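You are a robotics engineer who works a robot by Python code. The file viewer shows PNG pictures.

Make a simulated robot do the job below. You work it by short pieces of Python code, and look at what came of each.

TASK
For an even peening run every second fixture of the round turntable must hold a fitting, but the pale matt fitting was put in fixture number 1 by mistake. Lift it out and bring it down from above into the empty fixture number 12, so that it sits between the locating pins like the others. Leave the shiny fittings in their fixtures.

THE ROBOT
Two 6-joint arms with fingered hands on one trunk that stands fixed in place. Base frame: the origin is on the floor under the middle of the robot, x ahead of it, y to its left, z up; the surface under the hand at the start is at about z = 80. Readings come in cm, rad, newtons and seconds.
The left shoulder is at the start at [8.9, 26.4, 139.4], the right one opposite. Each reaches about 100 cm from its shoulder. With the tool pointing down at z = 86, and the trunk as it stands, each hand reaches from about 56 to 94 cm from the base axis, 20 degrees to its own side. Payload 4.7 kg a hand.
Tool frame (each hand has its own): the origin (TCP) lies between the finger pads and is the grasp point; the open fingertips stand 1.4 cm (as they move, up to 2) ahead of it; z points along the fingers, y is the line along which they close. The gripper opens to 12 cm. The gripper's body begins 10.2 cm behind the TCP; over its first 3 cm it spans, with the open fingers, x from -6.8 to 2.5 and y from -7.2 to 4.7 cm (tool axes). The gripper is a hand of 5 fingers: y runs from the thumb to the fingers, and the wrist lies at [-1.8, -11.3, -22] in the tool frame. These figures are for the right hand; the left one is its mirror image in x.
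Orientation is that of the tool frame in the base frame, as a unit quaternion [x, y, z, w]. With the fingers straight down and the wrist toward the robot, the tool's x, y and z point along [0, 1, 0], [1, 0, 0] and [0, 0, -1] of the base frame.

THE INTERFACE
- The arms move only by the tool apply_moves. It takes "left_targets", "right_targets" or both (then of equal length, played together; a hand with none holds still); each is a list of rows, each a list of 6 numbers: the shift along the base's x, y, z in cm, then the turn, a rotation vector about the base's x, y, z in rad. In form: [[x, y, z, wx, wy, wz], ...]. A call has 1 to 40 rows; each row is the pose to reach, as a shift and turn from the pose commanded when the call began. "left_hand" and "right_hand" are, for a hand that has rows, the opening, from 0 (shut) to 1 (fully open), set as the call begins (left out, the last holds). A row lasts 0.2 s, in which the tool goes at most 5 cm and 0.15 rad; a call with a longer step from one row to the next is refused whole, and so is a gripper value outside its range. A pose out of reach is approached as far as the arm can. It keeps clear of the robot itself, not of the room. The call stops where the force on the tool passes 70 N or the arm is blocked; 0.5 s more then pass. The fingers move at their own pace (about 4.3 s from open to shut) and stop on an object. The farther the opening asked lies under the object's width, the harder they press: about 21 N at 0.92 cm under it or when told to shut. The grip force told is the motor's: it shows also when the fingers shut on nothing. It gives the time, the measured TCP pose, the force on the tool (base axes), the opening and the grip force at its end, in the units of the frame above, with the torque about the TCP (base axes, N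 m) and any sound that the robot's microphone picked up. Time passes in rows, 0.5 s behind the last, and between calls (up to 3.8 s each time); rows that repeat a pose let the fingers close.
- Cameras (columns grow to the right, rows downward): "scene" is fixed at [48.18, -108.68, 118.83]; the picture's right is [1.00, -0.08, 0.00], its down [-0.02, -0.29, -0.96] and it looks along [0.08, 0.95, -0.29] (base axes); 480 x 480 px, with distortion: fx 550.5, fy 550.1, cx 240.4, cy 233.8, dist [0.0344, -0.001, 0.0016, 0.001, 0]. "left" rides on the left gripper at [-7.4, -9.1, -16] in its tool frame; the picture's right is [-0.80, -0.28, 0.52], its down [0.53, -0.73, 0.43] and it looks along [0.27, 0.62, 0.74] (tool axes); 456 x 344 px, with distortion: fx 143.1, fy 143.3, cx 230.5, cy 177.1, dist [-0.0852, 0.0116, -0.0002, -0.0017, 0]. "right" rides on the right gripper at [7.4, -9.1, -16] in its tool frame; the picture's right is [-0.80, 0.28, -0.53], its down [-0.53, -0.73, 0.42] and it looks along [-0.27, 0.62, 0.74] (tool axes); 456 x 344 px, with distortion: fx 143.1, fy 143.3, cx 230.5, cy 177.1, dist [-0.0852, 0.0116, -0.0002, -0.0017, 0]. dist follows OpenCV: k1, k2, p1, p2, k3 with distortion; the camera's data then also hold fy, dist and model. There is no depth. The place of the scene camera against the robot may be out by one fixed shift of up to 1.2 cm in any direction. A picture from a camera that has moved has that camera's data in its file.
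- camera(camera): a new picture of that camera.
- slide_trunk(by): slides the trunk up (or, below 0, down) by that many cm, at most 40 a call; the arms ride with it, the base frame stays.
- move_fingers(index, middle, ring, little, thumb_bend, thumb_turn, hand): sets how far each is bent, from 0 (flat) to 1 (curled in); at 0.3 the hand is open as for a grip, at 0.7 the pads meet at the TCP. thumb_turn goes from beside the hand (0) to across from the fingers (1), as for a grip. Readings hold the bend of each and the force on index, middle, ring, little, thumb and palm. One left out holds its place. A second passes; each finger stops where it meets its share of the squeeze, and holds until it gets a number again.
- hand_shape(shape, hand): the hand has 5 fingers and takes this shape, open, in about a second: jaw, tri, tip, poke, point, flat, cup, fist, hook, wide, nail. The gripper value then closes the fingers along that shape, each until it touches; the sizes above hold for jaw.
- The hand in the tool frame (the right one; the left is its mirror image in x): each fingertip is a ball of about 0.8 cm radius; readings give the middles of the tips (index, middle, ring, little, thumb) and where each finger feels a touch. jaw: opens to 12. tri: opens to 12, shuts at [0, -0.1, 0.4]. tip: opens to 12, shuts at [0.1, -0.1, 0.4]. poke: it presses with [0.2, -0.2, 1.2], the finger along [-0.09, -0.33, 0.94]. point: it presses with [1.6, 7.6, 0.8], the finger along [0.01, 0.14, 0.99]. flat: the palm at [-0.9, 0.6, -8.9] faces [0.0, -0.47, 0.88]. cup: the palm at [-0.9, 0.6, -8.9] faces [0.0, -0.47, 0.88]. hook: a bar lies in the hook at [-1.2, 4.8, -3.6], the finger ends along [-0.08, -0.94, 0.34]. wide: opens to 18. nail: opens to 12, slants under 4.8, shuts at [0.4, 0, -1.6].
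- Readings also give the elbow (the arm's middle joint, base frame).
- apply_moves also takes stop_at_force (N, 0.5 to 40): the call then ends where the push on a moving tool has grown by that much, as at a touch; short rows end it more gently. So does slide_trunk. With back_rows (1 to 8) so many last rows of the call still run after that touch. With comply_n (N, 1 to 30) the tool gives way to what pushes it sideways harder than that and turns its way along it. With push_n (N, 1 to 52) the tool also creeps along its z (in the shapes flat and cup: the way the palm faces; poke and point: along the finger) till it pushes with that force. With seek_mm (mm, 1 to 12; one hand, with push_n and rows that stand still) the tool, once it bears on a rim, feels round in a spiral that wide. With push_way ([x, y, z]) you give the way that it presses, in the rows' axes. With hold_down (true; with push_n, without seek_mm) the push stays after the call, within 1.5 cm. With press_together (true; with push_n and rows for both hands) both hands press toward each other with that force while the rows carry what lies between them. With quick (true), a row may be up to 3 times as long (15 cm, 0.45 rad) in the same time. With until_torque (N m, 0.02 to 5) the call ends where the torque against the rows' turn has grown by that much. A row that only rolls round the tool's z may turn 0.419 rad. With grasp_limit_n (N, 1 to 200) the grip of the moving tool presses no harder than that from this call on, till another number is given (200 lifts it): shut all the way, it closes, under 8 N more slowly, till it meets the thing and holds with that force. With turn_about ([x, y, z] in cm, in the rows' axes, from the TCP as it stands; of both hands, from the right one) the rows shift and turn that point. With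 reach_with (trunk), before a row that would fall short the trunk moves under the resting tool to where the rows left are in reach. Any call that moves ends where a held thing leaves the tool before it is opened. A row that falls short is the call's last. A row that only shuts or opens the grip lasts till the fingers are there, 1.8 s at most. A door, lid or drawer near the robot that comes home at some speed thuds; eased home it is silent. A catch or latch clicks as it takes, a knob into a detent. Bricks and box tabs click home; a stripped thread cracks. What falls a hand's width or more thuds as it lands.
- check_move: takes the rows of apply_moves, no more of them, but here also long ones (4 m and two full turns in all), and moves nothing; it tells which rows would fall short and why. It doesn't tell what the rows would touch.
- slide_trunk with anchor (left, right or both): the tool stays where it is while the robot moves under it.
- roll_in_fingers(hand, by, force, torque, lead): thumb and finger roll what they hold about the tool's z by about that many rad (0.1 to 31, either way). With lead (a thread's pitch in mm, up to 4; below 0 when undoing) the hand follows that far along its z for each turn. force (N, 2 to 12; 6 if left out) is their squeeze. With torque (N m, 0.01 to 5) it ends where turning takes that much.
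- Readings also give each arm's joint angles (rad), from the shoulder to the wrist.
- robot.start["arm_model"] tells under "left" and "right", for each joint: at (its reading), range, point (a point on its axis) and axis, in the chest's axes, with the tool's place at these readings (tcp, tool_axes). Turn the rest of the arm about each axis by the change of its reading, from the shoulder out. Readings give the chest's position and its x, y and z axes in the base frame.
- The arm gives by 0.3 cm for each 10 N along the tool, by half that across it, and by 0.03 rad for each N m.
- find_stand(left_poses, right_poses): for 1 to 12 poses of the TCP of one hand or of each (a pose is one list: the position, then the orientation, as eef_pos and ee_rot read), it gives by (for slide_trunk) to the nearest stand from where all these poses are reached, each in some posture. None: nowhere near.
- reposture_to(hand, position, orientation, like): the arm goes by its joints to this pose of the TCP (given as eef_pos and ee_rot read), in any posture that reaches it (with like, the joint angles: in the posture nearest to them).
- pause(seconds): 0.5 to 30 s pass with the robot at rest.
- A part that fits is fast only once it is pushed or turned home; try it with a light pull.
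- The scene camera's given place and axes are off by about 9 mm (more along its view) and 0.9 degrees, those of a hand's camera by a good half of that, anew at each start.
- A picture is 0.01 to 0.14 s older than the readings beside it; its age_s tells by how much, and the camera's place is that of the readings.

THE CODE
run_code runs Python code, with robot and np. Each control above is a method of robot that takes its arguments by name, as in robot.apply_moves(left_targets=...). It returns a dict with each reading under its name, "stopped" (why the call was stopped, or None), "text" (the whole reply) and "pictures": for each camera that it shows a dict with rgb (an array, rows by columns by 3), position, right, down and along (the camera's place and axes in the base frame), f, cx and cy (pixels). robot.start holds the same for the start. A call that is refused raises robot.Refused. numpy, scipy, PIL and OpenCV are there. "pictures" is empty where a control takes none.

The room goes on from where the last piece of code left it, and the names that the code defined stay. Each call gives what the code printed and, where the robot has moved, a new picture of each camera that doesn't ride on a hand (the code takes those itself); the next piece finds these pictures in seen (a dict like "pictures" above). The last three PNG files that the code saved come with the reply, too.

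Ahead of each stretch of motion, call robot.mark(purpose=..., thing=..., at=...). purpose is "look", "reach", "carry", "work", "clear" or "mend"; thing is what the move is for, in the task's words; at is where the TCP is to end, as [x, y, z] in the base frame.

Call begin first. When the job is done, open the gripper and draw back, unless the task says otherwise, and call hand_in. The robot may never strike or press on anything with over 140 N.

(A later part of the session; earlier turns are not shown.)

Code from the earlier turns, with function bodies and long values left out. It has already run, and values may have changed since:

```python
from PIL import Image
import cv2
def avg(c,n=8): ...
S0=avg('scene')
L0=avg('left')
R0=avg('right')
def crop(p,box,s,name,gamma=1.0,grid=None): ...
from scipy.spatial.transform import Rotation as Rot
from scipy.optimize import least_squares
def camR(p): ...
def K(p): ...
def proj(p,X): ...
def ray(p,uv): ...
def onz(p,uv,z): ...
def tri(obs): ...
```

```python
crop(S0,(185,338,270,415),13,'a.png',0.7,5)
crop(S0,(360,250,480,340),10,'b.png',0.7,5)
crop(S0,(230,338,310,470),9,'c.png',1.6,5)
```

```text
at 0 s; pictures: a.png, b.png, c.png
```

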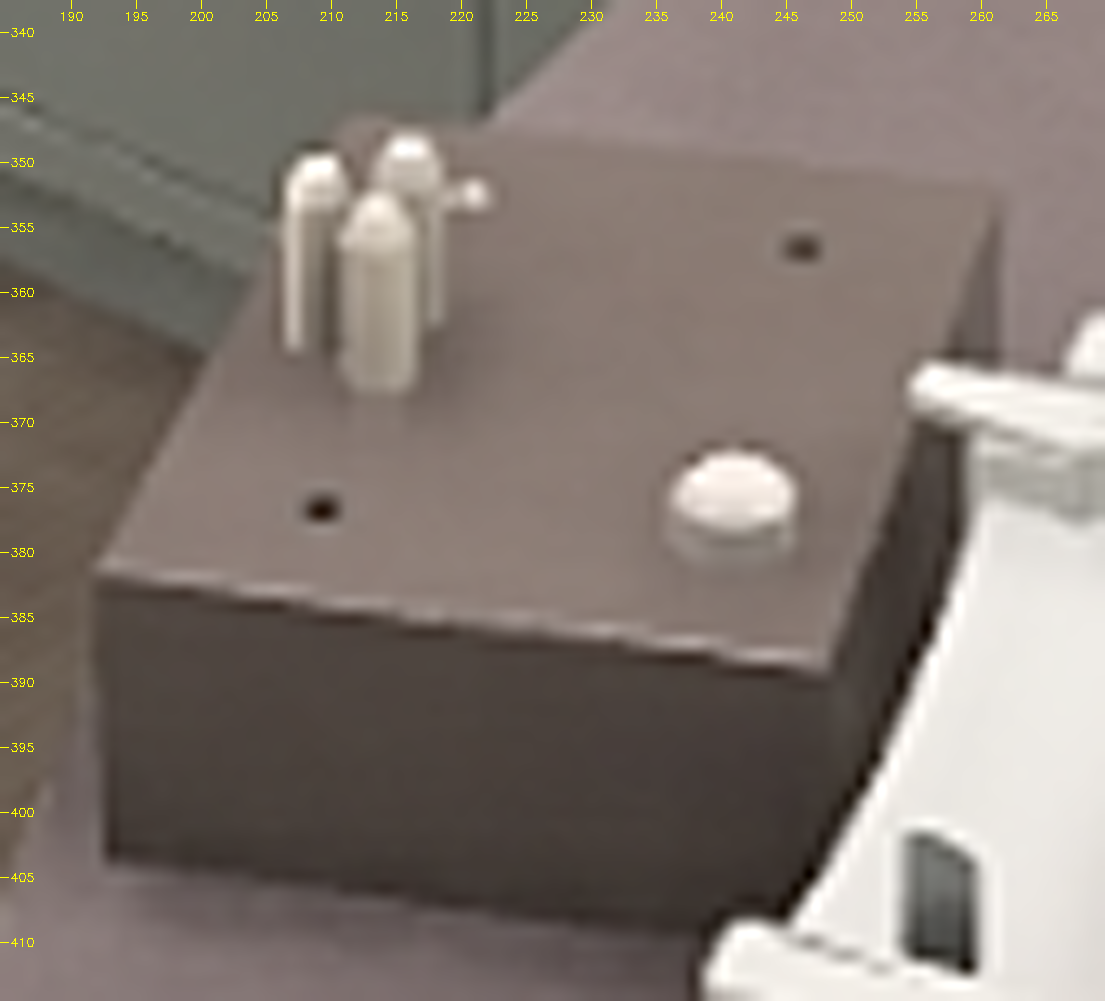

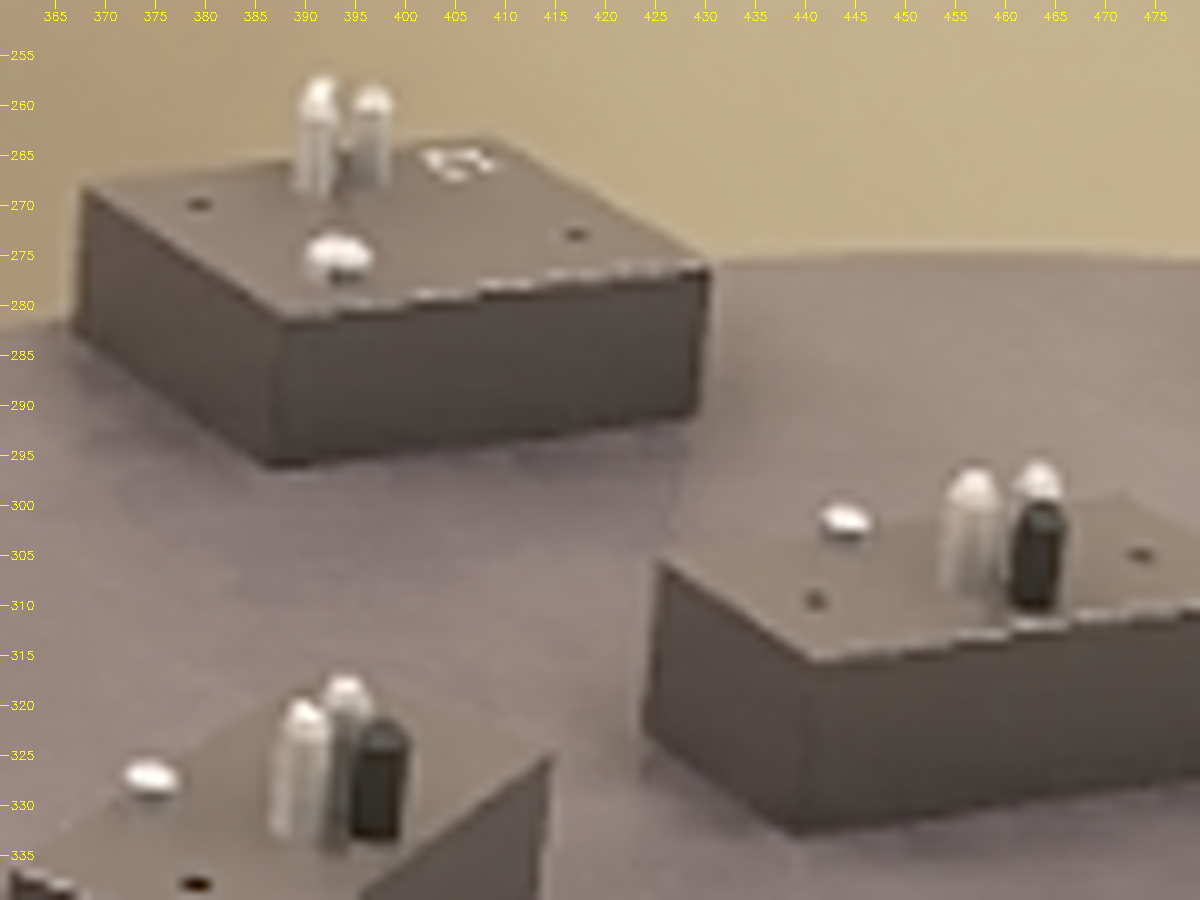

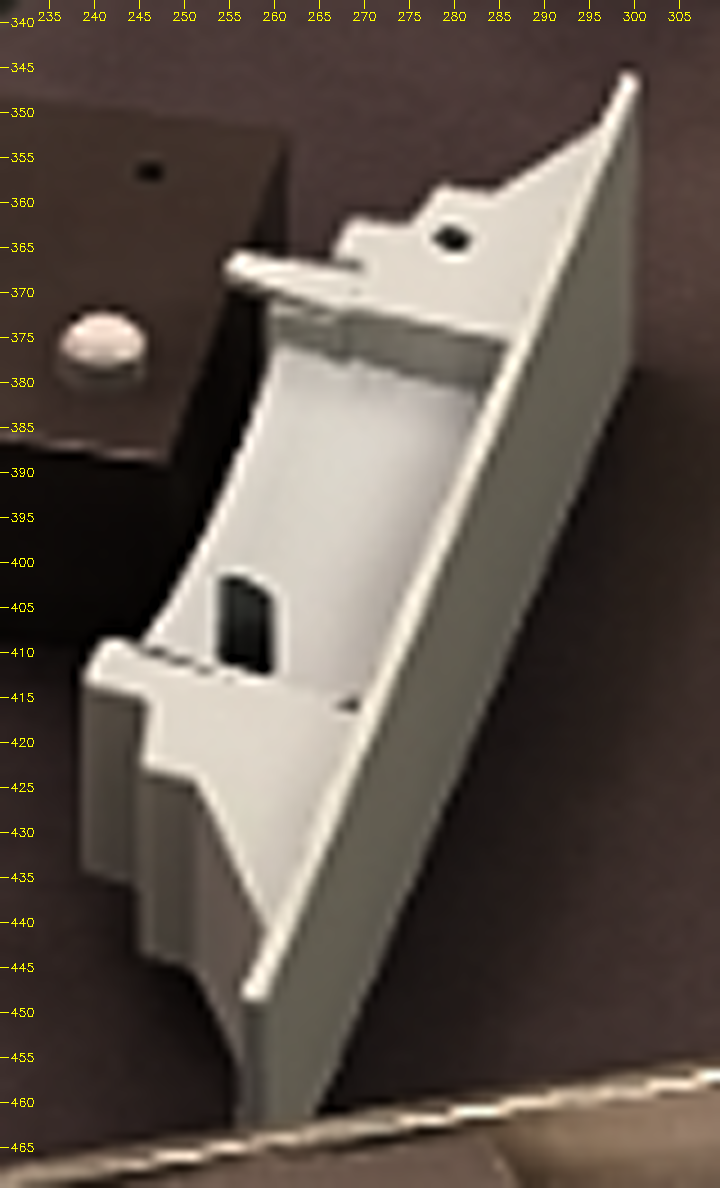

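```python
def cp(x0,y0,s): return lambda X,Y:(x0+X/s-0.5,y0+Y/s-0.5)
OBS=[]  # (view, fixture, name, uv, sigma)
def add(view,fx,c,d,sig=0.4):
    for k,v in d.items(): OBS.append((view,fx,k,np.array(c(*v)),sig))
add('S',1,cp(185,338,13),dict(oTop=(93,570),oTip=(828,670),oTim=(1003,190),oTom=(345,113),oBop=(105,862),hA=(322,508),hB=(802,248),padO=(733,493),pOe=(319,157),pOm=(409,138),pOp=(378,195)))
add('S',12,cp(255,275,13),dict(oTop=(120,347),oTip=(573,513),oTim=(993,293),oBop=(117,570),oBip=(565,745),oBim=(985,510),hA=(307,348),hB=(799,291),padO=(582,393),pOe=(404,118),pOm=(482,118)))
add('S',12,cp(350,308,14),dict(iTop=(155,400),iTip=(507,543),iTim=(915,243),iBop=(137,672),iBip=(487,812),iBim=(890,497),hC=(414,426),padI=(351,275),pIp=(567,170),pIm=(624,137),pIe=(677,197)))
add('S',1,cp(330,355,13),dict(iTop=(145,603),iTip=(605,664),iTim=(587,130),iTom=(183,90),iBop=(127,902),iBip=(585,963),hC=(407,545),padI=(213,370),pIp=(440,207),pIm=(441,137),pIe=(541,198)))
add('S',11,cp(360,250,10),dict(oTop=(82,186),oTip=(283,318),oTim=(712,265),oTom=(492,136),oBop=(73,333),oBip=(270,470),oBim=(699,414),hA=(199,204),hB=(576,235),padO=(339,254),pOe=(322,78),pOm=(374,88),
   iTop=(659,558),iTip=(815,660),iBop=(642,728),iBip=(797,838),hC=(816,600),hD=(1141,555),padI=(846,519),pIp=(975,470),pIm=(1039,464),pIe=(1043,502)))
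c=cp(110,60,6)
add('R0',12,c,dict(padO=(194,505),padI=(415,494),oBop=(77,569),oBip=(221,566),iBop=(406,566),iBip=(469,564)),0.5)
add('R0',1,c,dict(padO=(408,860),hB=(329,792),hA=(354,920),hD=(519,646),hC=(586,720)),0.4)
add('R0',11,c,dict(padO=(235,234),padI=(420,317)),0.4)
add('R0',9,c,dict(padO=(608,146)),0.5)
c=cp(255,10,5)
add('L0',12,c,dict(padO=(629,1031),padI=(634,835),oTim=(490,978),oTom=(468,1087),oTop=(652,1140)),0.5)
add('L0',9,c,dict(padO=(113,524)),0.5)
add('L0',7,c,dict(padO=(381,253)),0.5)
add('L0',1,c,dict(hD=(882,805)),0.5)
add('L0',11,c,dict(oTip=(290,888),oTop=(222,947),oTim=(208,815)),0.6)
VIEWS={'S':(S0,'S'),'R0':(R0,'R'),'L0':(L0,'L')}
par0=dict(cx=87,cy=-50,z0=80,phi=np.radians(140),h=2.5,ouo=40,oui=33,ovp=4,ovm=-4,iuo=20,iui=16,ivp=4,ivm=-4,
 hA_u=38,hA_v=3,hB_u=34,hB_v=-3,hC_u=18,hC_v=3,hD_u=18,hD_v=-3,padO_u=34,padO_v=2,padO_z=3,padI_u=20,padI_v=1,padI_z=3,
 pOe_u=39,pOs_u=38,pIe_u=17,pIs_u=18,pv=0,pg=0.6,pz=4.5)
for cn in 'SRL':
    for k in ['tx','ty','tz','rx','ry','rz']: par0[cn+k]=0.
def local(q,n):
    if n[0] in 'oi':
        b=n[0]; return np.array([q[b+'u'+n[2]],q[b+'v'+n[3]],q['h'] if n[1]=='T' else 0])
    if n[0]=='h': return np.array([q[n+'_u'],q[n+'_v'],q['h']])
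    if n[:3]=='pad': return np.array([q[n+'_u'],q[n+'_v'],q[n+'_z']])
    if n[0]=='p':
        z=q['pz']-(0.25 if n.endswith('c') else 0)
        if n[2]=='e': return np.array([q[n[:3]+'_u'],q['pv'],z])
        return np.array([q[n[:2]+'s_u'],q['pv']+(q['pg'] if n[2]=='p' else -q['pg']),z])
def fixT(q,fx):
    a=q['phi']+np.radians(30)*(fx-12)
    return Rot.from_euler('z',a).as_matrix(),np.array([q['cx'],q['cy'],q['z0']])
def world(q,fx,l):
    R,t=fixT(q,fx); return np.array(l)@R.T+t
def corr(p,q,cn):
    R=camR(p); dR=Rot.from_rotvec([q[cn+'rx'],q[cn+'ry'],q[cn+'rz']]).as_matrix()
    R2=dR@R
    o=dict(p); o['position']=p['position']+np.array([q[cn+'tx'],q[cn+'ty'],q[cn+'tz']])@R
    o['right'],o['down'],o['along']=R2
    return o
EXTRA=[]
def solve(par0,verbose=True):
    keys=list(par0)
    def res(x):
        q=dict(zip(keys,x)); cams={v:corr(p,q,cn) for v,(p,cn) in VIEWS.items()}
        r=[]
        for v in VIEWS:
            o=[ob for ob in OBS if ob[0]==v]
            if not o: continue
            X=np.array([world(q,ob[1],local(q,ob[2])) for ob in o])
            r+=list(((proj(cams[v],X)-np.array([ob[3] for ob in o]))/np.array([ob[4] for ob in o])[:,None]).ravel())
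        for f in EXTRA: r+=list(f(q,cams))
        for cn,(st,sr) in dict(S=(0.7,0.010),R=(0.3,0.006),L=(0.3,0.006)).items():
            r+=[q[cn+k]/st for k in ['tx','ty','tz']]+[q[cn+k]/sr for k in ['rx','ry','rz']]
        return np.array(r)
    s=least_squares(res,[par0[k] for k in keys],loss='soft_l1',f_scale=2)
    q=dict(zip(keys,s.x)); sd=np.sqrt(np.diag(np.linalg.pinv(s.jac.T@s.jac)))
    if verbose:
        print('cost',s.cost,len(s.fun))
        print('; '.join(f'{k} {q[k]:.3f}±{e:.3f}' for k,e in zip(keys,sd)))
        cams={v:corr(p,q,cn) for v,(p,cn) in VIEWS.items()}
        for ob in OBS:
            e=proj(cams[ob[0]],world(q,ob[1],local(q,ob[2])))[0]-ob[3]
            if np.abs(e).max()>0.8: print(ob[:3],e)
    return q
q=solve(par0)
st=robot.start
def toolT(r,h='right'): return Rot.from_quat(r[h+'_ee_rot']).as_matrix(),np.array(r[h+'_eef_pos'])
Sc=corr(S0,q,'S')
for h in ['left','right']:
    R,t=toolT(st,h); X=np.array(st[h+'_fingertips'])@R.T+t
    print(h,proj(Sc,X),proj(S0,X))
crop(S0,(80,120,280,190),6,'a.png',0.7,10)
crop(S0,(260,20,370,80),10,'b.png',0.7,10)
```

```text
cost 30.994798194622874 200
cx 96.268±0.477; cy -60.054±0.352; z0 79.161±0.493; phi 2.310±0.005; h 3.043±0.034; ouo 49.464±0.395; oui 42.487±0.340; ovp 4.460±0.103; ovm -4.473±0.114; iuo 31.712±0.259; iui 27.785±0.230; ivp 4.388±0.079; ivm -4.495±0.105; hA_u 47.722±0.384; hA_v 2.950±0.115; hB_u 44.278±0.357; hB_v -2.795±0.112; hC_u 29.527±0.245; hC_v 3.051±0.088; hD_u 29.552±0.260; hD_v -3.009±0.111; padO_u 43.822±0.353; padO_v 2.514±0.111; padO_z 3.489±0.059; padI_u 31.269±0.257; padI_v 1.283±0.093; padI_z 3.497±0.060; pOe_u 48.544±0.391; pOs_u 47.774±0.384; pIe_u 28.415±0.237; pIs_u 29.339±0.243; pv -0.008±0.085; pg 0.594±0.030; pz 5.032±0.053; Stx -0.208±0.383; Sty -0.280±0.384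; Stz 0.367±0.561; Srx -0.000±0.001; Sry -0.014±0.004; Srz 0.002±0.002; Rtx -0.060±0.251; Rty 0.220±0.272; Rtz 0.147±0.246; Rrx -0.002±0.004; Rry 0.001±0.004; Rrz 0.006±0.004; Ltx -0.154±0.294; Lty -0.159±0.261; Ltz -0.071±0.249; Lrx -0.005±0.004; Lry 0.004±0.005; Lrz 0.001±0.004
('S', 12, 'pIe') [ 0.115 -0.924]
('S', 1, 'pIe') [ 0.189 -0.87 ]
('S', 11, 'pIe') [ 0.277 -0.974]
('R0', 12, 'iBip') [-0.839  0.461]
left [[349.153  56.927]
 [345.872  57.89 ]
 [343.7    54.89 ]
 [340.796  43.43 ]
 [274.471  55.683]] [[355.22   55.091]
 [351.96   56.091]
 [349.803  53.12 ]
 [346.89   41.693]
 [280.482  54.33 ]]
right [[238.808 154.125]
 [241.309 158.878]
 [244.889 157.585]
 [244.556 135.569]
 [ 99.216 155.874]] [[244.129 151.673]
 [246.551 156.309]
 [250.02  154.92 ]
 [249.541 132.941]
 [105.906 153.863]]
at 0 s; pictures: a.png, b.png
```

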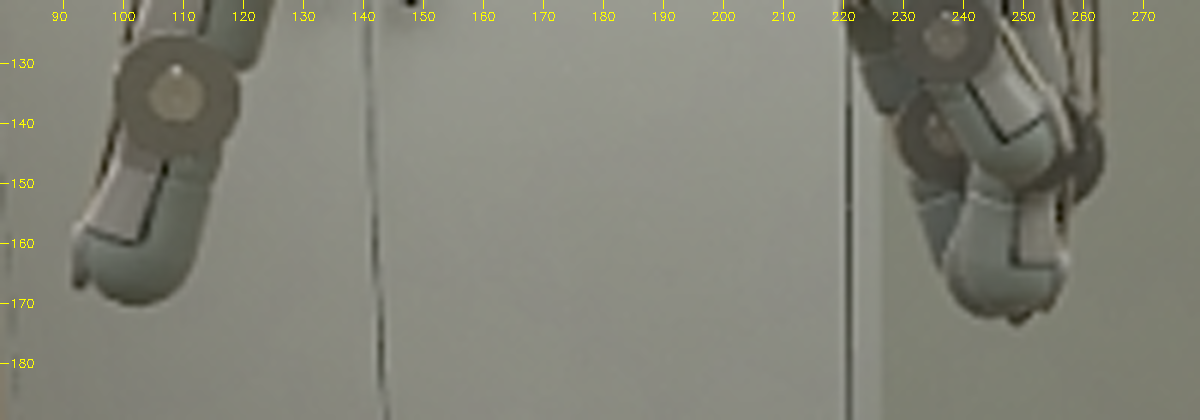

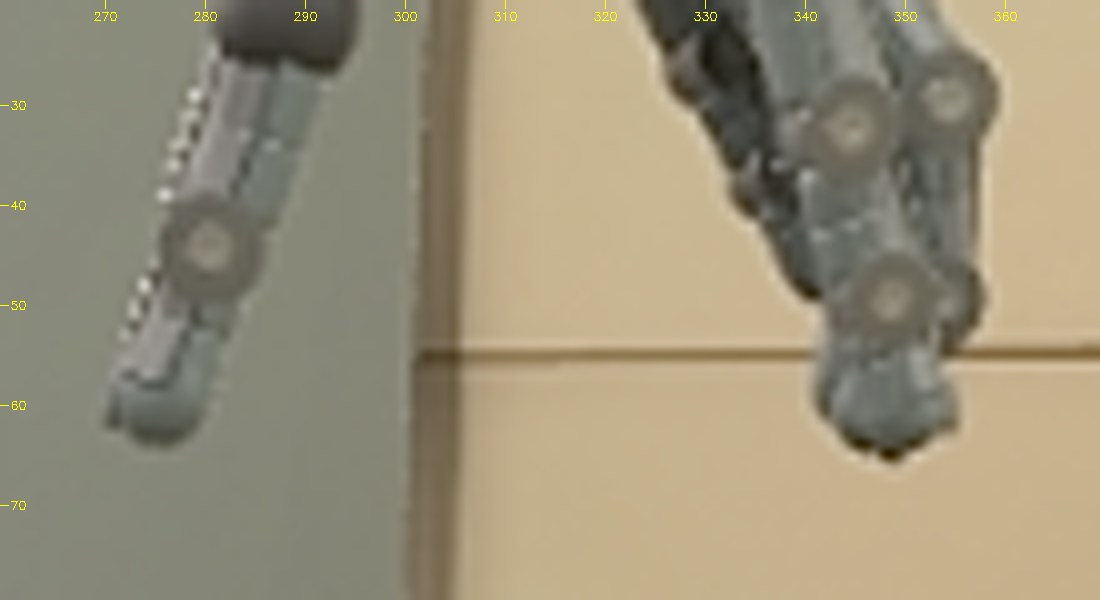

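```python
def tipsW(r,h):
    R,t=toolT(r,h); return np.array(r[h+'_fingertips'])@R.T+t
TR=tipsW(st,'right');TL=tipsW(st,'left')
print(proj(corr(R0,q,'R'),TR));print(proj(corr(L0,q,'L'),TL))
def ex_tips(q,cams):
    X=np.array([TR[4],TR[3],TL[4],TL[0]]); uv=np.array([(102.3,160.8),(248.3,141.7),(275.5,59.7),(349.8,60.3)])
    return ((proj(cams['S'],X)-uv)/np.array([1.2,1.2,0.8,1.2])[:,None]).ravel()
EXTRA[:]=[ex_tips]
for i,ob in enumerate(OBS):
    if ob[2]=='pIe' and ob[0]=='S': OBS[i]=(ob[0],ob[1],ob[2],ob[3]+[0,-0.9],ob[4])
q=solve(q)
print(ex_tips(q,{'S':corr(S0,q,'S')}))
crop(R0,(190,140,290,280),8,'a.png',0.6,5)
crop(L0,(180,140,280,280),8,'b.png',0.6,5)
```

```text
[[238.411 169.573]
 [247.304 176.255]
 [257.992 180.782]
 [275.244 182.101]
 [212.412 260.779]]
[[225.097 171.569]
 [216.637 178.389]
 [205.678 182.677]
 [188.916 184.354]
 [250.47  262.494]]
cost 26.905848409056706 208
cx 95.811±0.276; cy -60.105±0.229; z0 79.810±0.211; phi 2.309±0.003; h 3.031±0.029; ouo 49.298±0.261; oui 42.348±0.226; ovp 4.419±0.097; ovm -4.487±0.109; iuo 31.607±0.174; iui 27.694±0.155; ivp 4.365±0.073; ivm -4.489±0.101; hA_u 47.564±0.256; hA_v 2.905±0.112; hB_u 44.128±0.238; hB_v -2.814±0.109; hC_u 29.431±0.168; hC_v 3.026±0.084; hD_u 29.459±0.188; hD_v -3.026±0.107; padO_u 43.674±0.235; padO_v 2.480±0.108; padO_z 3.475±0.055; padI_u 31.167±0.174; padI_v 1.260±0.091; padI_z 3.476±0.056; pOe_u 48.371±0.261; pOs_u 47.606±0.256; pIe_u 28.339±0.161; pIs_u 29.237±0.164; pv -0.024±0.082; pg 0.594±0.029; pz 5.031±0.044; Stx -0.597±0.185; Sty -0.775±0.114; Stz 0.379±0.353; Srx -0.001±0.001; Sry -0.015±0.002; Srz 0.001±0.001; Rtx 0.067±0.232; Rty 0.284±0.210; Rtz -0.178±0.199; Rrx -0.003±0.003; Rry 0.000±0.004; Rrz 0.004±0.004; Ltx -0.208±0.294; Lty -0.150±0.222; Ltz -0.426±0.219; Lrx -0.007±0.003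; Lry 0.001±0.004; Lrz 0.002±0.003
('L0', 11, 'oTip') [ 0.471 -0.82 ]
[-0.153  0.529 -0.389 -0.205 -0.095 -1.183  0.206 -0.292]
at 0 s; pictures: a.png, b.png
```

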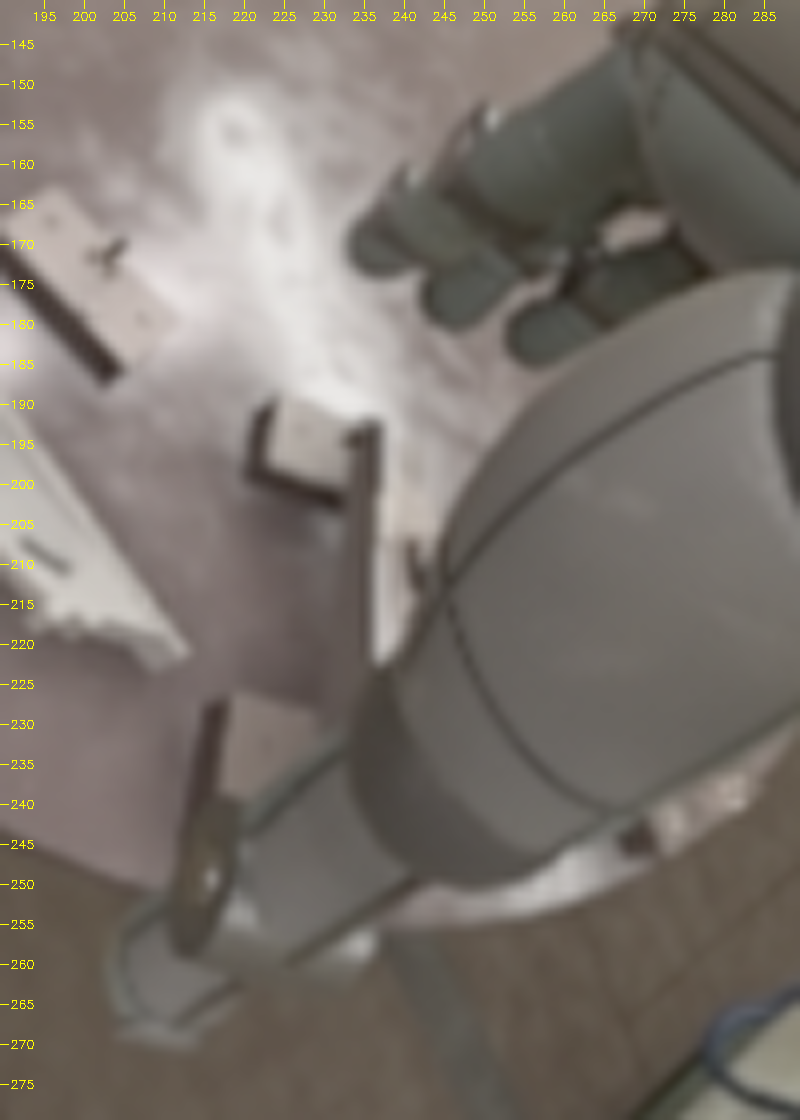

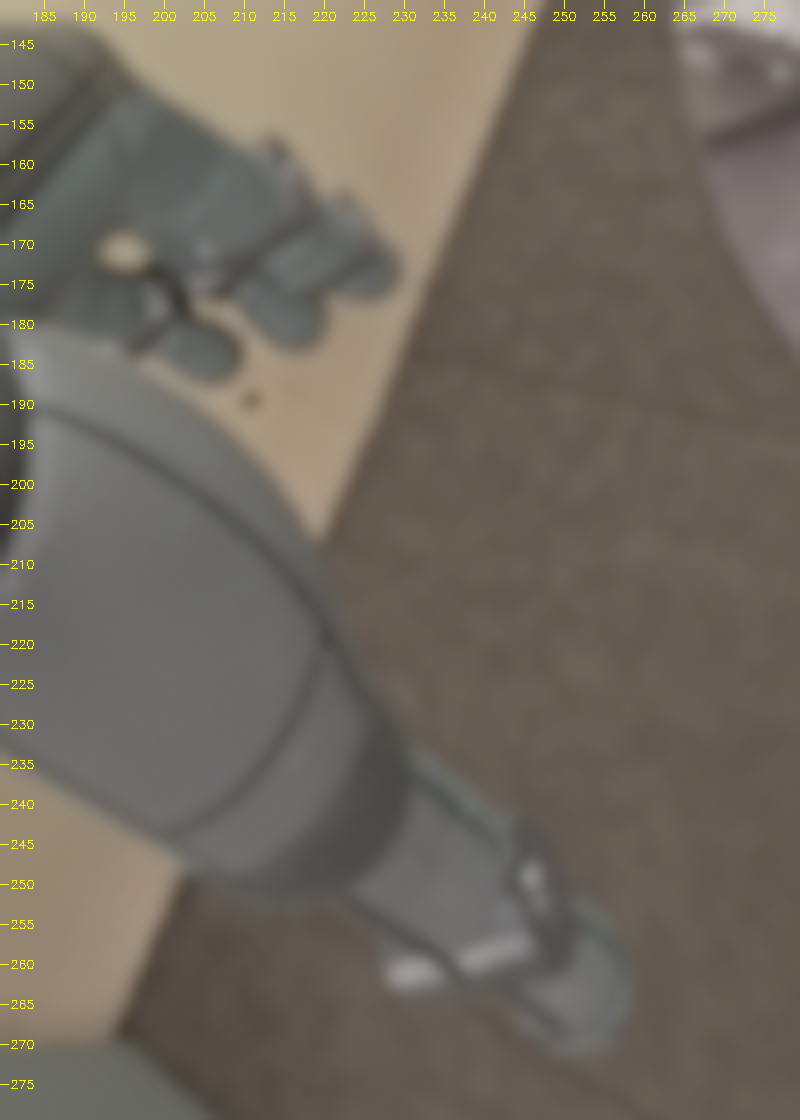

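```python
def ex_tips2(q,cams):
    a=(proj(cams['R0'],TR[[0,1,2,4]])-np.array([(237.3,170.0),(246.4,176.3),(257.0,181.0),(210.5,260.5)]))/np.array([.6,.6,.6,1.])[:,None]
    b=(proj(cams['L0'],TL[[0,1,2,4]])-np.array([(225.3,172.8),(215.8,179),(205.4,183.4),(251,263.5)]))/np.array([.6,.6,.6,1.])[:,None]
    return np.r_[a.ravel(),b.ravel()]
EXTRA[:]=[ex_tips,ex_tips2]
q=solve(q)
Sc=corr(S0,q,'S');Rc=corr(R0,q,'R');Lc=corr(L0,q,'L')
print(ex_tips2(q,{'R0':Rc,'L0':Lc}))
c=cp(230,338,9)
z0=q['z0']
print('far bottom',onz(Sc,c(636,365),z0))
for H in [3.5,4,4.25,4.5,4.75,5]:
    a=onz(Sc,[c(629,78),c(254,997),c(639,79)],z0+H); print(H,a.ravel(),np.linalg.norm(a[0]-a[1]),np.degrees(np.arctan2(*(a[0]-a[1])[[1,0]])))
print('flange far top',tri([(Sc,c(629,78)),(Rc,(178.3,175))]))
print('flange near top',tri([(Sc,c(254,997)),(Rc,(213,221))]))
print('hole',tri([(Sc,c(451,238)),(Rc,(182.7,187.7))]))
# shiny one in fixture 2: intersect with plane v=0
def toloc(q,fx,X):
    R,t=fixT(q,fx); return (np.array(X)-t)@R
def onv(p,uv,q,fx,v):
    R,t=fixT(q,fx); o=(p['position']-t)@R; d=ray(p,uv)@R; s=(v-o[1])/d[:,1]; return o+d*s[:,None]
print(onv(Sc,[(211.5,471.3),(411.5,442.2)],q,2,0))
for n in ['pOe','pOp','pOm','pIp','pIm','pIe']: print(n,world(q,12,local(q,n)),proj(Sc,world(q,2,local(q,n))))
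crop(R0,(160,165,220,230),16,'a.png',1.2,5)
```

```text
cost 30.186183235732813 224
cx 95.754±0.193; cy -60.103±0.133; z0 79.879±0.159; phi 2.308±0.003; h 3.025±0.026; ouo 49.194±0.175; oui 42.259±0.151; ovp 4.403±0.095; ovm -4.487±0.107; iuo 31.543±0.118; iui 27.638±0.106; ivp 4.349±0.071; ivm -4.488±0.098; hA_u 47.459±0.176; hA_v 2.897±0.110; hB_u 44.032±0.163; hB_v -2.812±0.108; hC_u 29.373±0.117; hC_v 3.012±0.083; hD_u 29.395±0.146; hD_v -3.021±0.106; padO_u 43.579±0.160; padO_v 2.467±0.107; padO_z 3.464±0.053; padI_u 31.104±0.121; padI_v 1.252±0.091; padI_z 3.470±0.054; pOe_u 48.270±0.180; pOs_u 47.506±0.175; pIe_u 28.282±0.112; pIs_u 29.179±0.113; pv -0.030±0.082; pg 0.593±0.029; pz 5.021±0.040; Stx -0.615±0.175; Sty -0.810±0.105; Stz 0.521±0.286; Srx -0.001±0.001; Sry -0.016±0.002; Srz 0.001±0.001; Rtx 0.128±0.102; Rty 0.180±0.096; Rtz -0.052±0.133; Rrx -0.002±0.003; Rry 0.002±0.003; Rrz 0.004±0.003; Ltx -0.257±0.100; Lty -0.289±0.092; Ltz -0.233±0.141; Lrx -0.006±0.003; Lry -0.002±0.003; Lrz 0.001±0.002
[ 0.051 -0.245 -0.327  0.253 -0.268 -0.139  0.768 -0.401 -0.732 -0.521  1.065  0.42   0.222  0.199 -0.617 -0.703]
far bottom [[ 61.797 -44.807  79.879]]
3.5 [ 62.003 -42.652  83.379  53.869 -62.477  83.379  62.145 -42.694  83.379] 21.42887485495006 67.69163980682714
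4 [ 61.803 -43.557  83.879  53.782 -63.107  83.879  61.944 -43.598  83.879] 21.131841147048743 67.69163980682714
4.25 [ 61.704 -44.009  84.129  53.739 -63.422  84.129  61.843 -44.05   84.129] 20.98332429309808 67.69163980682717
4.5 [ 61.604 -44.461  84.379  53.696 -63.736  84.379  61.743 -44.502  84.379] 20.834807439147422 67.69163980682715
4.75 [ 61.505 -44.913  84.629  53.652 -64.051  84.629  61.642 -44.954  84.629] 20.686290585196755 67.69163980682715
5 [ 61.405 -45.365  84.879  53.609 -64.366  84.879  61.541 -45.406  84.879] 20.537773731246098 67.69163980682715
flange far top (array([ 61.41 , -44.707,  84.426]), [array([-1.09,  0.66]), array([ 0.25, -0.45])])
flange near top (array([ 53.949, -62.006,  83.012]), [array([ 0.16, -0.07]), array([-0.02,  0.05])])
hole (array([ 58.391, -48.049,  84.008]), [array([-0.19,  0.11]), array([ 0.04, -0.08])])
[[47.819  0.     7.729]
 [28.76   0.     6.224]]
pOe [ 63.32  -24.354  84.901] [[206.432 499.798]]
pOp [ 63.394 -25.318  84.901] [[217.239 502.932]]
pOm [ 64.272 -24.521  84.901] [[213.497 492.585]]
pIp [ 75.717 -38.884  84.901] [[410.033 458.167]]
pIm [ 76.595 -38.087  84.901] [[402.544 449.794]]
pIe [ 76.759 -39.149  84.901] [[414.617 452.07 ]]
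at 0 s; pictures: a.png
```

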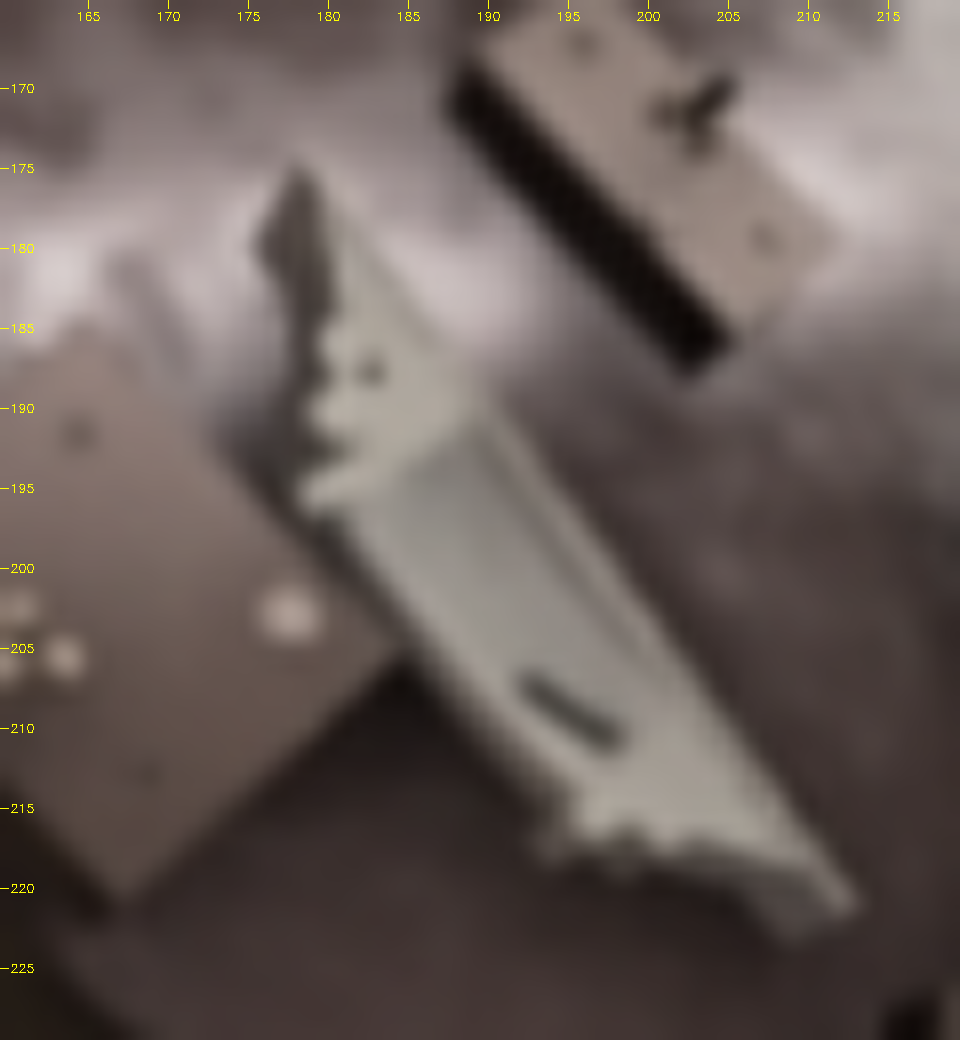

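```python
A=np.array([61.5,-44.8]);B=np.array([53.95,-62.0])
aF=np.arctan2(*(A-B)[::-1]); RF=Rot.from_euler('z',aF).as_matrix(); tF=np.r_[(A+B)/2,z0]
print(np.degrees(aF),tF)
def inframe(p,R,t):
    o=dict(p);o['position']=(p['position']-t)@R
    o['right'],o['down'],o['along']=camR(p)@R
    return o
SF=inframe(Sc,RF,tF);RFc=inframe(Rc,RF,tF);S2=inframe(Sc,*fixT(q,2))
def onplane(p,uv,n,d):
    r=ray(p,uv);n=np.array(n,float);s=(d-p['position']@n)/(r@n);return p['position']+r*s[:,None]
c=cp(230,338,9)
top=dict(tipF=(603,127),s1=(497,192),s2=(440,187),s3=(412,223),s4=(350,219),s5=(335,255),ear=(228,265),pk_far_edge=(270,305),pk_far_fl=(507,342),near_lug1=(108,638),near_lug2=(85,683),n3=(147,697),n4=(143,768),n5=(195,778),n6=(266,930),pk_near_fl=(358,706))
for k,v in top.items(): print(k,onplane(SF,c(*v),[-0.078,0,1],3.72)[0])
for k,v in dict(b1=(83,870),b2=(133,886),b3=(140,958),b4=(190,970),b5=(235,1060),fb=(636,365),nb=(320,1110)).items(): print(k,onz(SF,c(*v),0)[0])
print('block', (np.array([world(q,1,local(q,n)) for n in ['oTip','oTim','oTop','iTop','iTom','padO','pOp']])-tF)@RF)
crop(S0,(270,435,430,480),8,'a.png',0.9,5)
crop(S0,(205,450,305,480),10,'b.png',0.9,5)
a=S0['rgb'][355:430,232:300].mean(2); a=np.clip((a-150)/(240-150),0,1)*255
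Image.fromarray(cv2.resize(a.astype(np.uint8),None,fx=14,fy=14,interpolation=cv2.INTER_CUBIC)).save('c.png')
```

```text
66.30076005185423 [ 57.725 -53.4    79.879]
tipF [8.442 0.128 4.378]
s1 [6.45  1.185 4.223]
s2 [6.338 1.975 4.214]
s3 [5.392 2.129 4.141]
s4 [5.237 2.974 4.128]
s5 [4.364 2.945 4.06 ]
ear [3.721 4.28  4.01 ]
pk_far_edge [3.013 3.474 3.955]
pk_far_fl [3.137 0.228 3.965]
near_lug1 [-4.048  3.459  3.404]
near_lug2 [-4.904  3.47   3.337]
n3 [-4.924  2.679  3.336]
n4 [-6.115  2.349  3.243]
n5 [-6.098  1.714  3.244]
n6 [-8.225  0.22   3.078]
pk_near_fl [-4.339  0.219  3.382]
b1 [-4.011  3.778  0.   ]
b2 [-4.103  3.096  0.   ]
b3 [-5.352  2.605  0.   ]
b4 [-5.366  1.968  0.   ]
b5 [-6.712  0.998  0.   ]
fb [ 9.505 -0.275  0.   ]
nb [-7.207 -0.177  0.   ]
block [[ 0.387  4.059  3.025]
 [ 9.229  4.981  3.025]
 [-0.332 10.956  3.025]
 [ 1.551 -6.594  3.025]
 [10.341 -5.678  3.025]
 [ 2.175  5.573  3.464]
 [ 3.662  9.676  5.021]]
at 0 s; pictures: a.png, b.png, c.png
```

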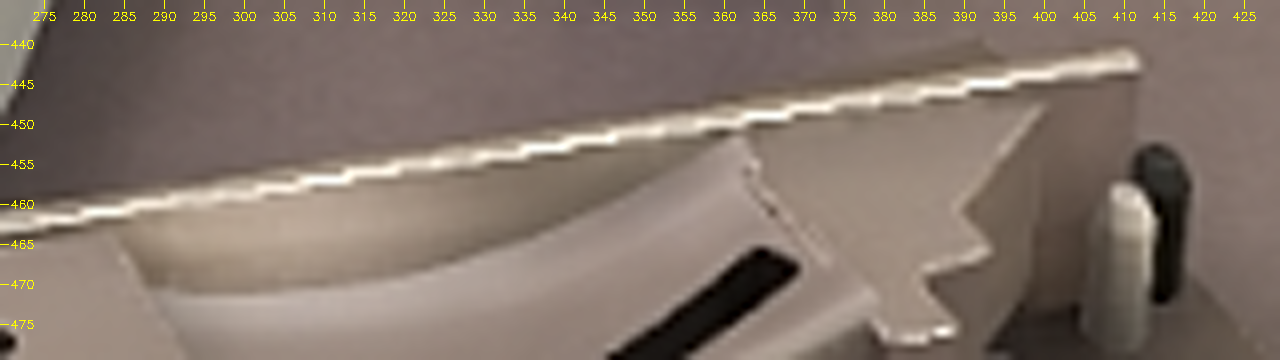

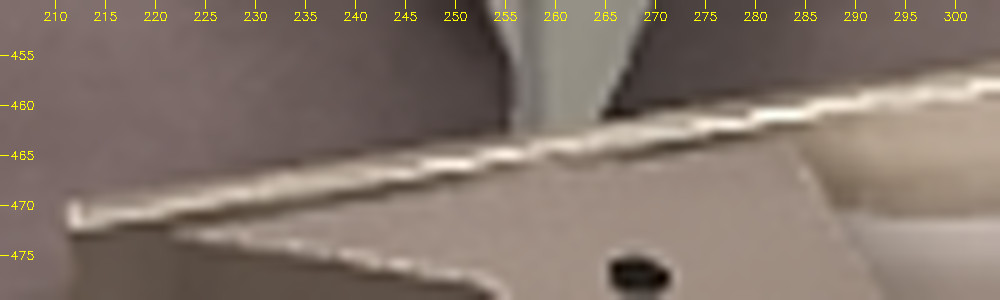

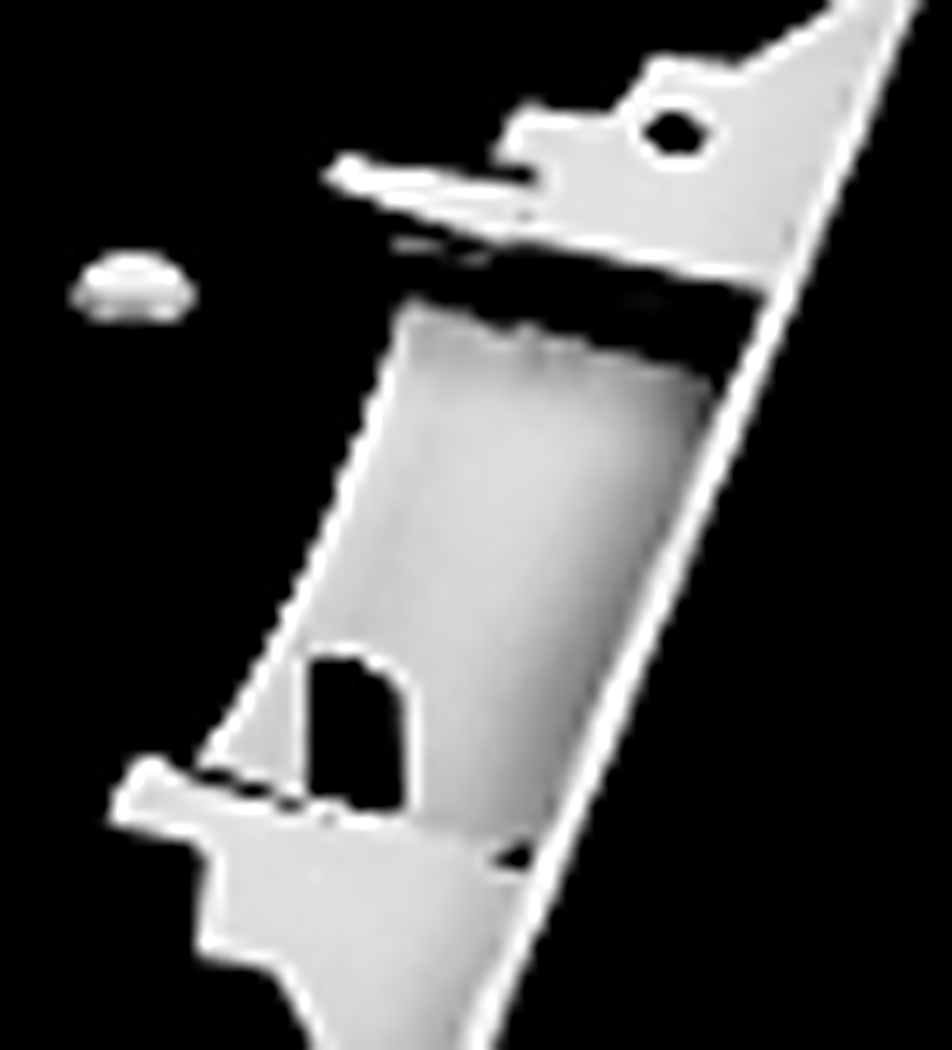

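```python
c=cp(270,435,8)
for k,v in dict(a=(162,294),b=(280,290),c=(400,272),d=(520,240),e=(640,190),f=(735,140),tip=(1045,102),end=(1138,70),bot=(1060,312)).items():
    x=onplane(S2,c(*v),[0,1,0],0.15)[0]; print(k,x-[38.28,0,3.03])
def Rtool(yaw): return Rot.from_euler('z',yaw).as_matrix()@np.array([[0,1,0],[1,0,0],[0,0,-1.]]).T
def row(r,p,R):
    R0_,t0=toolT(r); return list(np.array(p)-t0)+list(Rot.from_matrix(R@R0_.T).as_rotvec())
g_loc=np.array([-1.2,1.6,2.3])
Gp=RF@g_loc+tF; GR=Rtool(aF-np.pi/2)
Pp=world(q,12,g_loc+[38.28,0,3.03]); PR=Rtool(q['phi']-np.pi/2)
print(Gp,Pp)
rows=[row(st,[52.5,-53,93],GR),row(st,Gp+[0,0,6],GR),row(st,Gp,GR),row(st,Gp+[0,0,10],GR),row(st,Pp+[0,0,6],PR),row(st,Pp,PR)]
r=robot.check_move(right_targets=rows); print(r['text'])
```

```text
a [2.654 0.15  3.101]
b [1.265 0.15  2.809]
c [-0.167  0.15   2.69 ]
d [-1.616  0.15   2.756]
e [-3.072  0.15   3.064]
f [-4.228  0.15   3.451]
tip [-8.232  0.15   3.048]
end [-9.442  0.15   3.21 ]
bot [-8.713  0.15   0.074]
[ 55.778 -53.856  82.179] [ 69.637 -33.732  85.209]
every row is in reach
right fingertips at the last pose, as now bent (base frame): [[73.9, -28.6, 85.1], [75.3, -30.1, 85.0], [76.7, -31.5, 85.5], [77.8, -32.9, 87.7], [64.3, -38.3, 85.1]]
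at 0 s; pictures: scene
```

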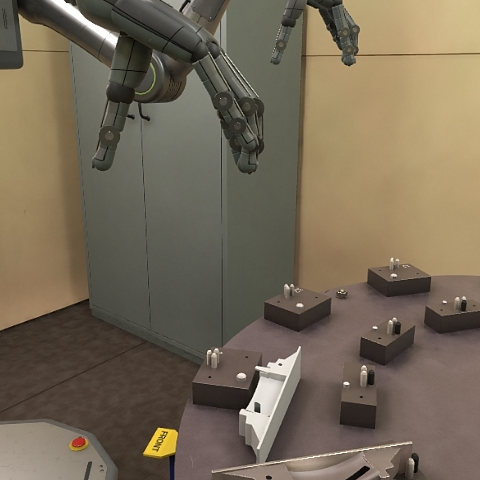

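```python
from scipy.interpolate import CubicSpline
from scipy.spatial.transform import Slerp
def ease(n): 
    s=np.arange(1,n+1)/n; return s*s*(3-2*s)
def line(r,p,R,n):
    d=np.array(row(r,p,R)); return [list(d*s) for s in ease(n)]
def show(r):
    print('stopped',r['stopped'])
    print('\n'.join(l for l in r['text'].split('\n') if not l.startswith(('left','chest','trunk'))))
robot.mark(purpose='reach',thing='pale matt fitting',at=[float(x) for x in Gp])
r1=robot.apply_moves(right_targets=line(st,[53.5,-53.5,92],GR,12),right_hand=0.5)
show(r1)
R1=avg('right');S1=avg('scene',4)
r1=robot.camera(camera='right'); show(r1)
crop(R1,(0,0,456,344),3,'a.png',0.8,20)
crop(R1,(150,110,290,280),7,'b.png',0.9,10)
```

```text
stopped None
time_s: 3.6
right_eef_pos: [53.12, -53.31, 92.2]
right_ee_rot: [0.837, 0.547, 0.0, 0.002]
right_force: [0.0, 0.7, 0.1]
right_torque: [-0.03, 0.01, 0.01]
right_grip_width: 6.0
right_grasp_force: 0.0
right_shape: jaw
right_bend: [0.5, 0.5, 0.5, 0.5, 0.5, 1.0]
right_finger forces: [0.0, 0.0, 0.0, 0.0, 0.0, 0.0]
right_fingertips: [[0.67, 3.79, 0.43], [-1.37, 3.88, 0.54], [-3.31, 3.94, 0.06], [-5.06, 4.07, -1.51], [-0.06, -3.89, 0.27]]
right_joint angles: [-0.003, 0.777, 0.0, 1.958, 0.403, -1.33, 0.682]
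right_elbow: [9.96, -56.53, 108.14]
right joints allow a turn about the tool's z of: [1.047, -2.269]
stopped None
taken
at 4 s; pictures: scene, a.png, b.png
```

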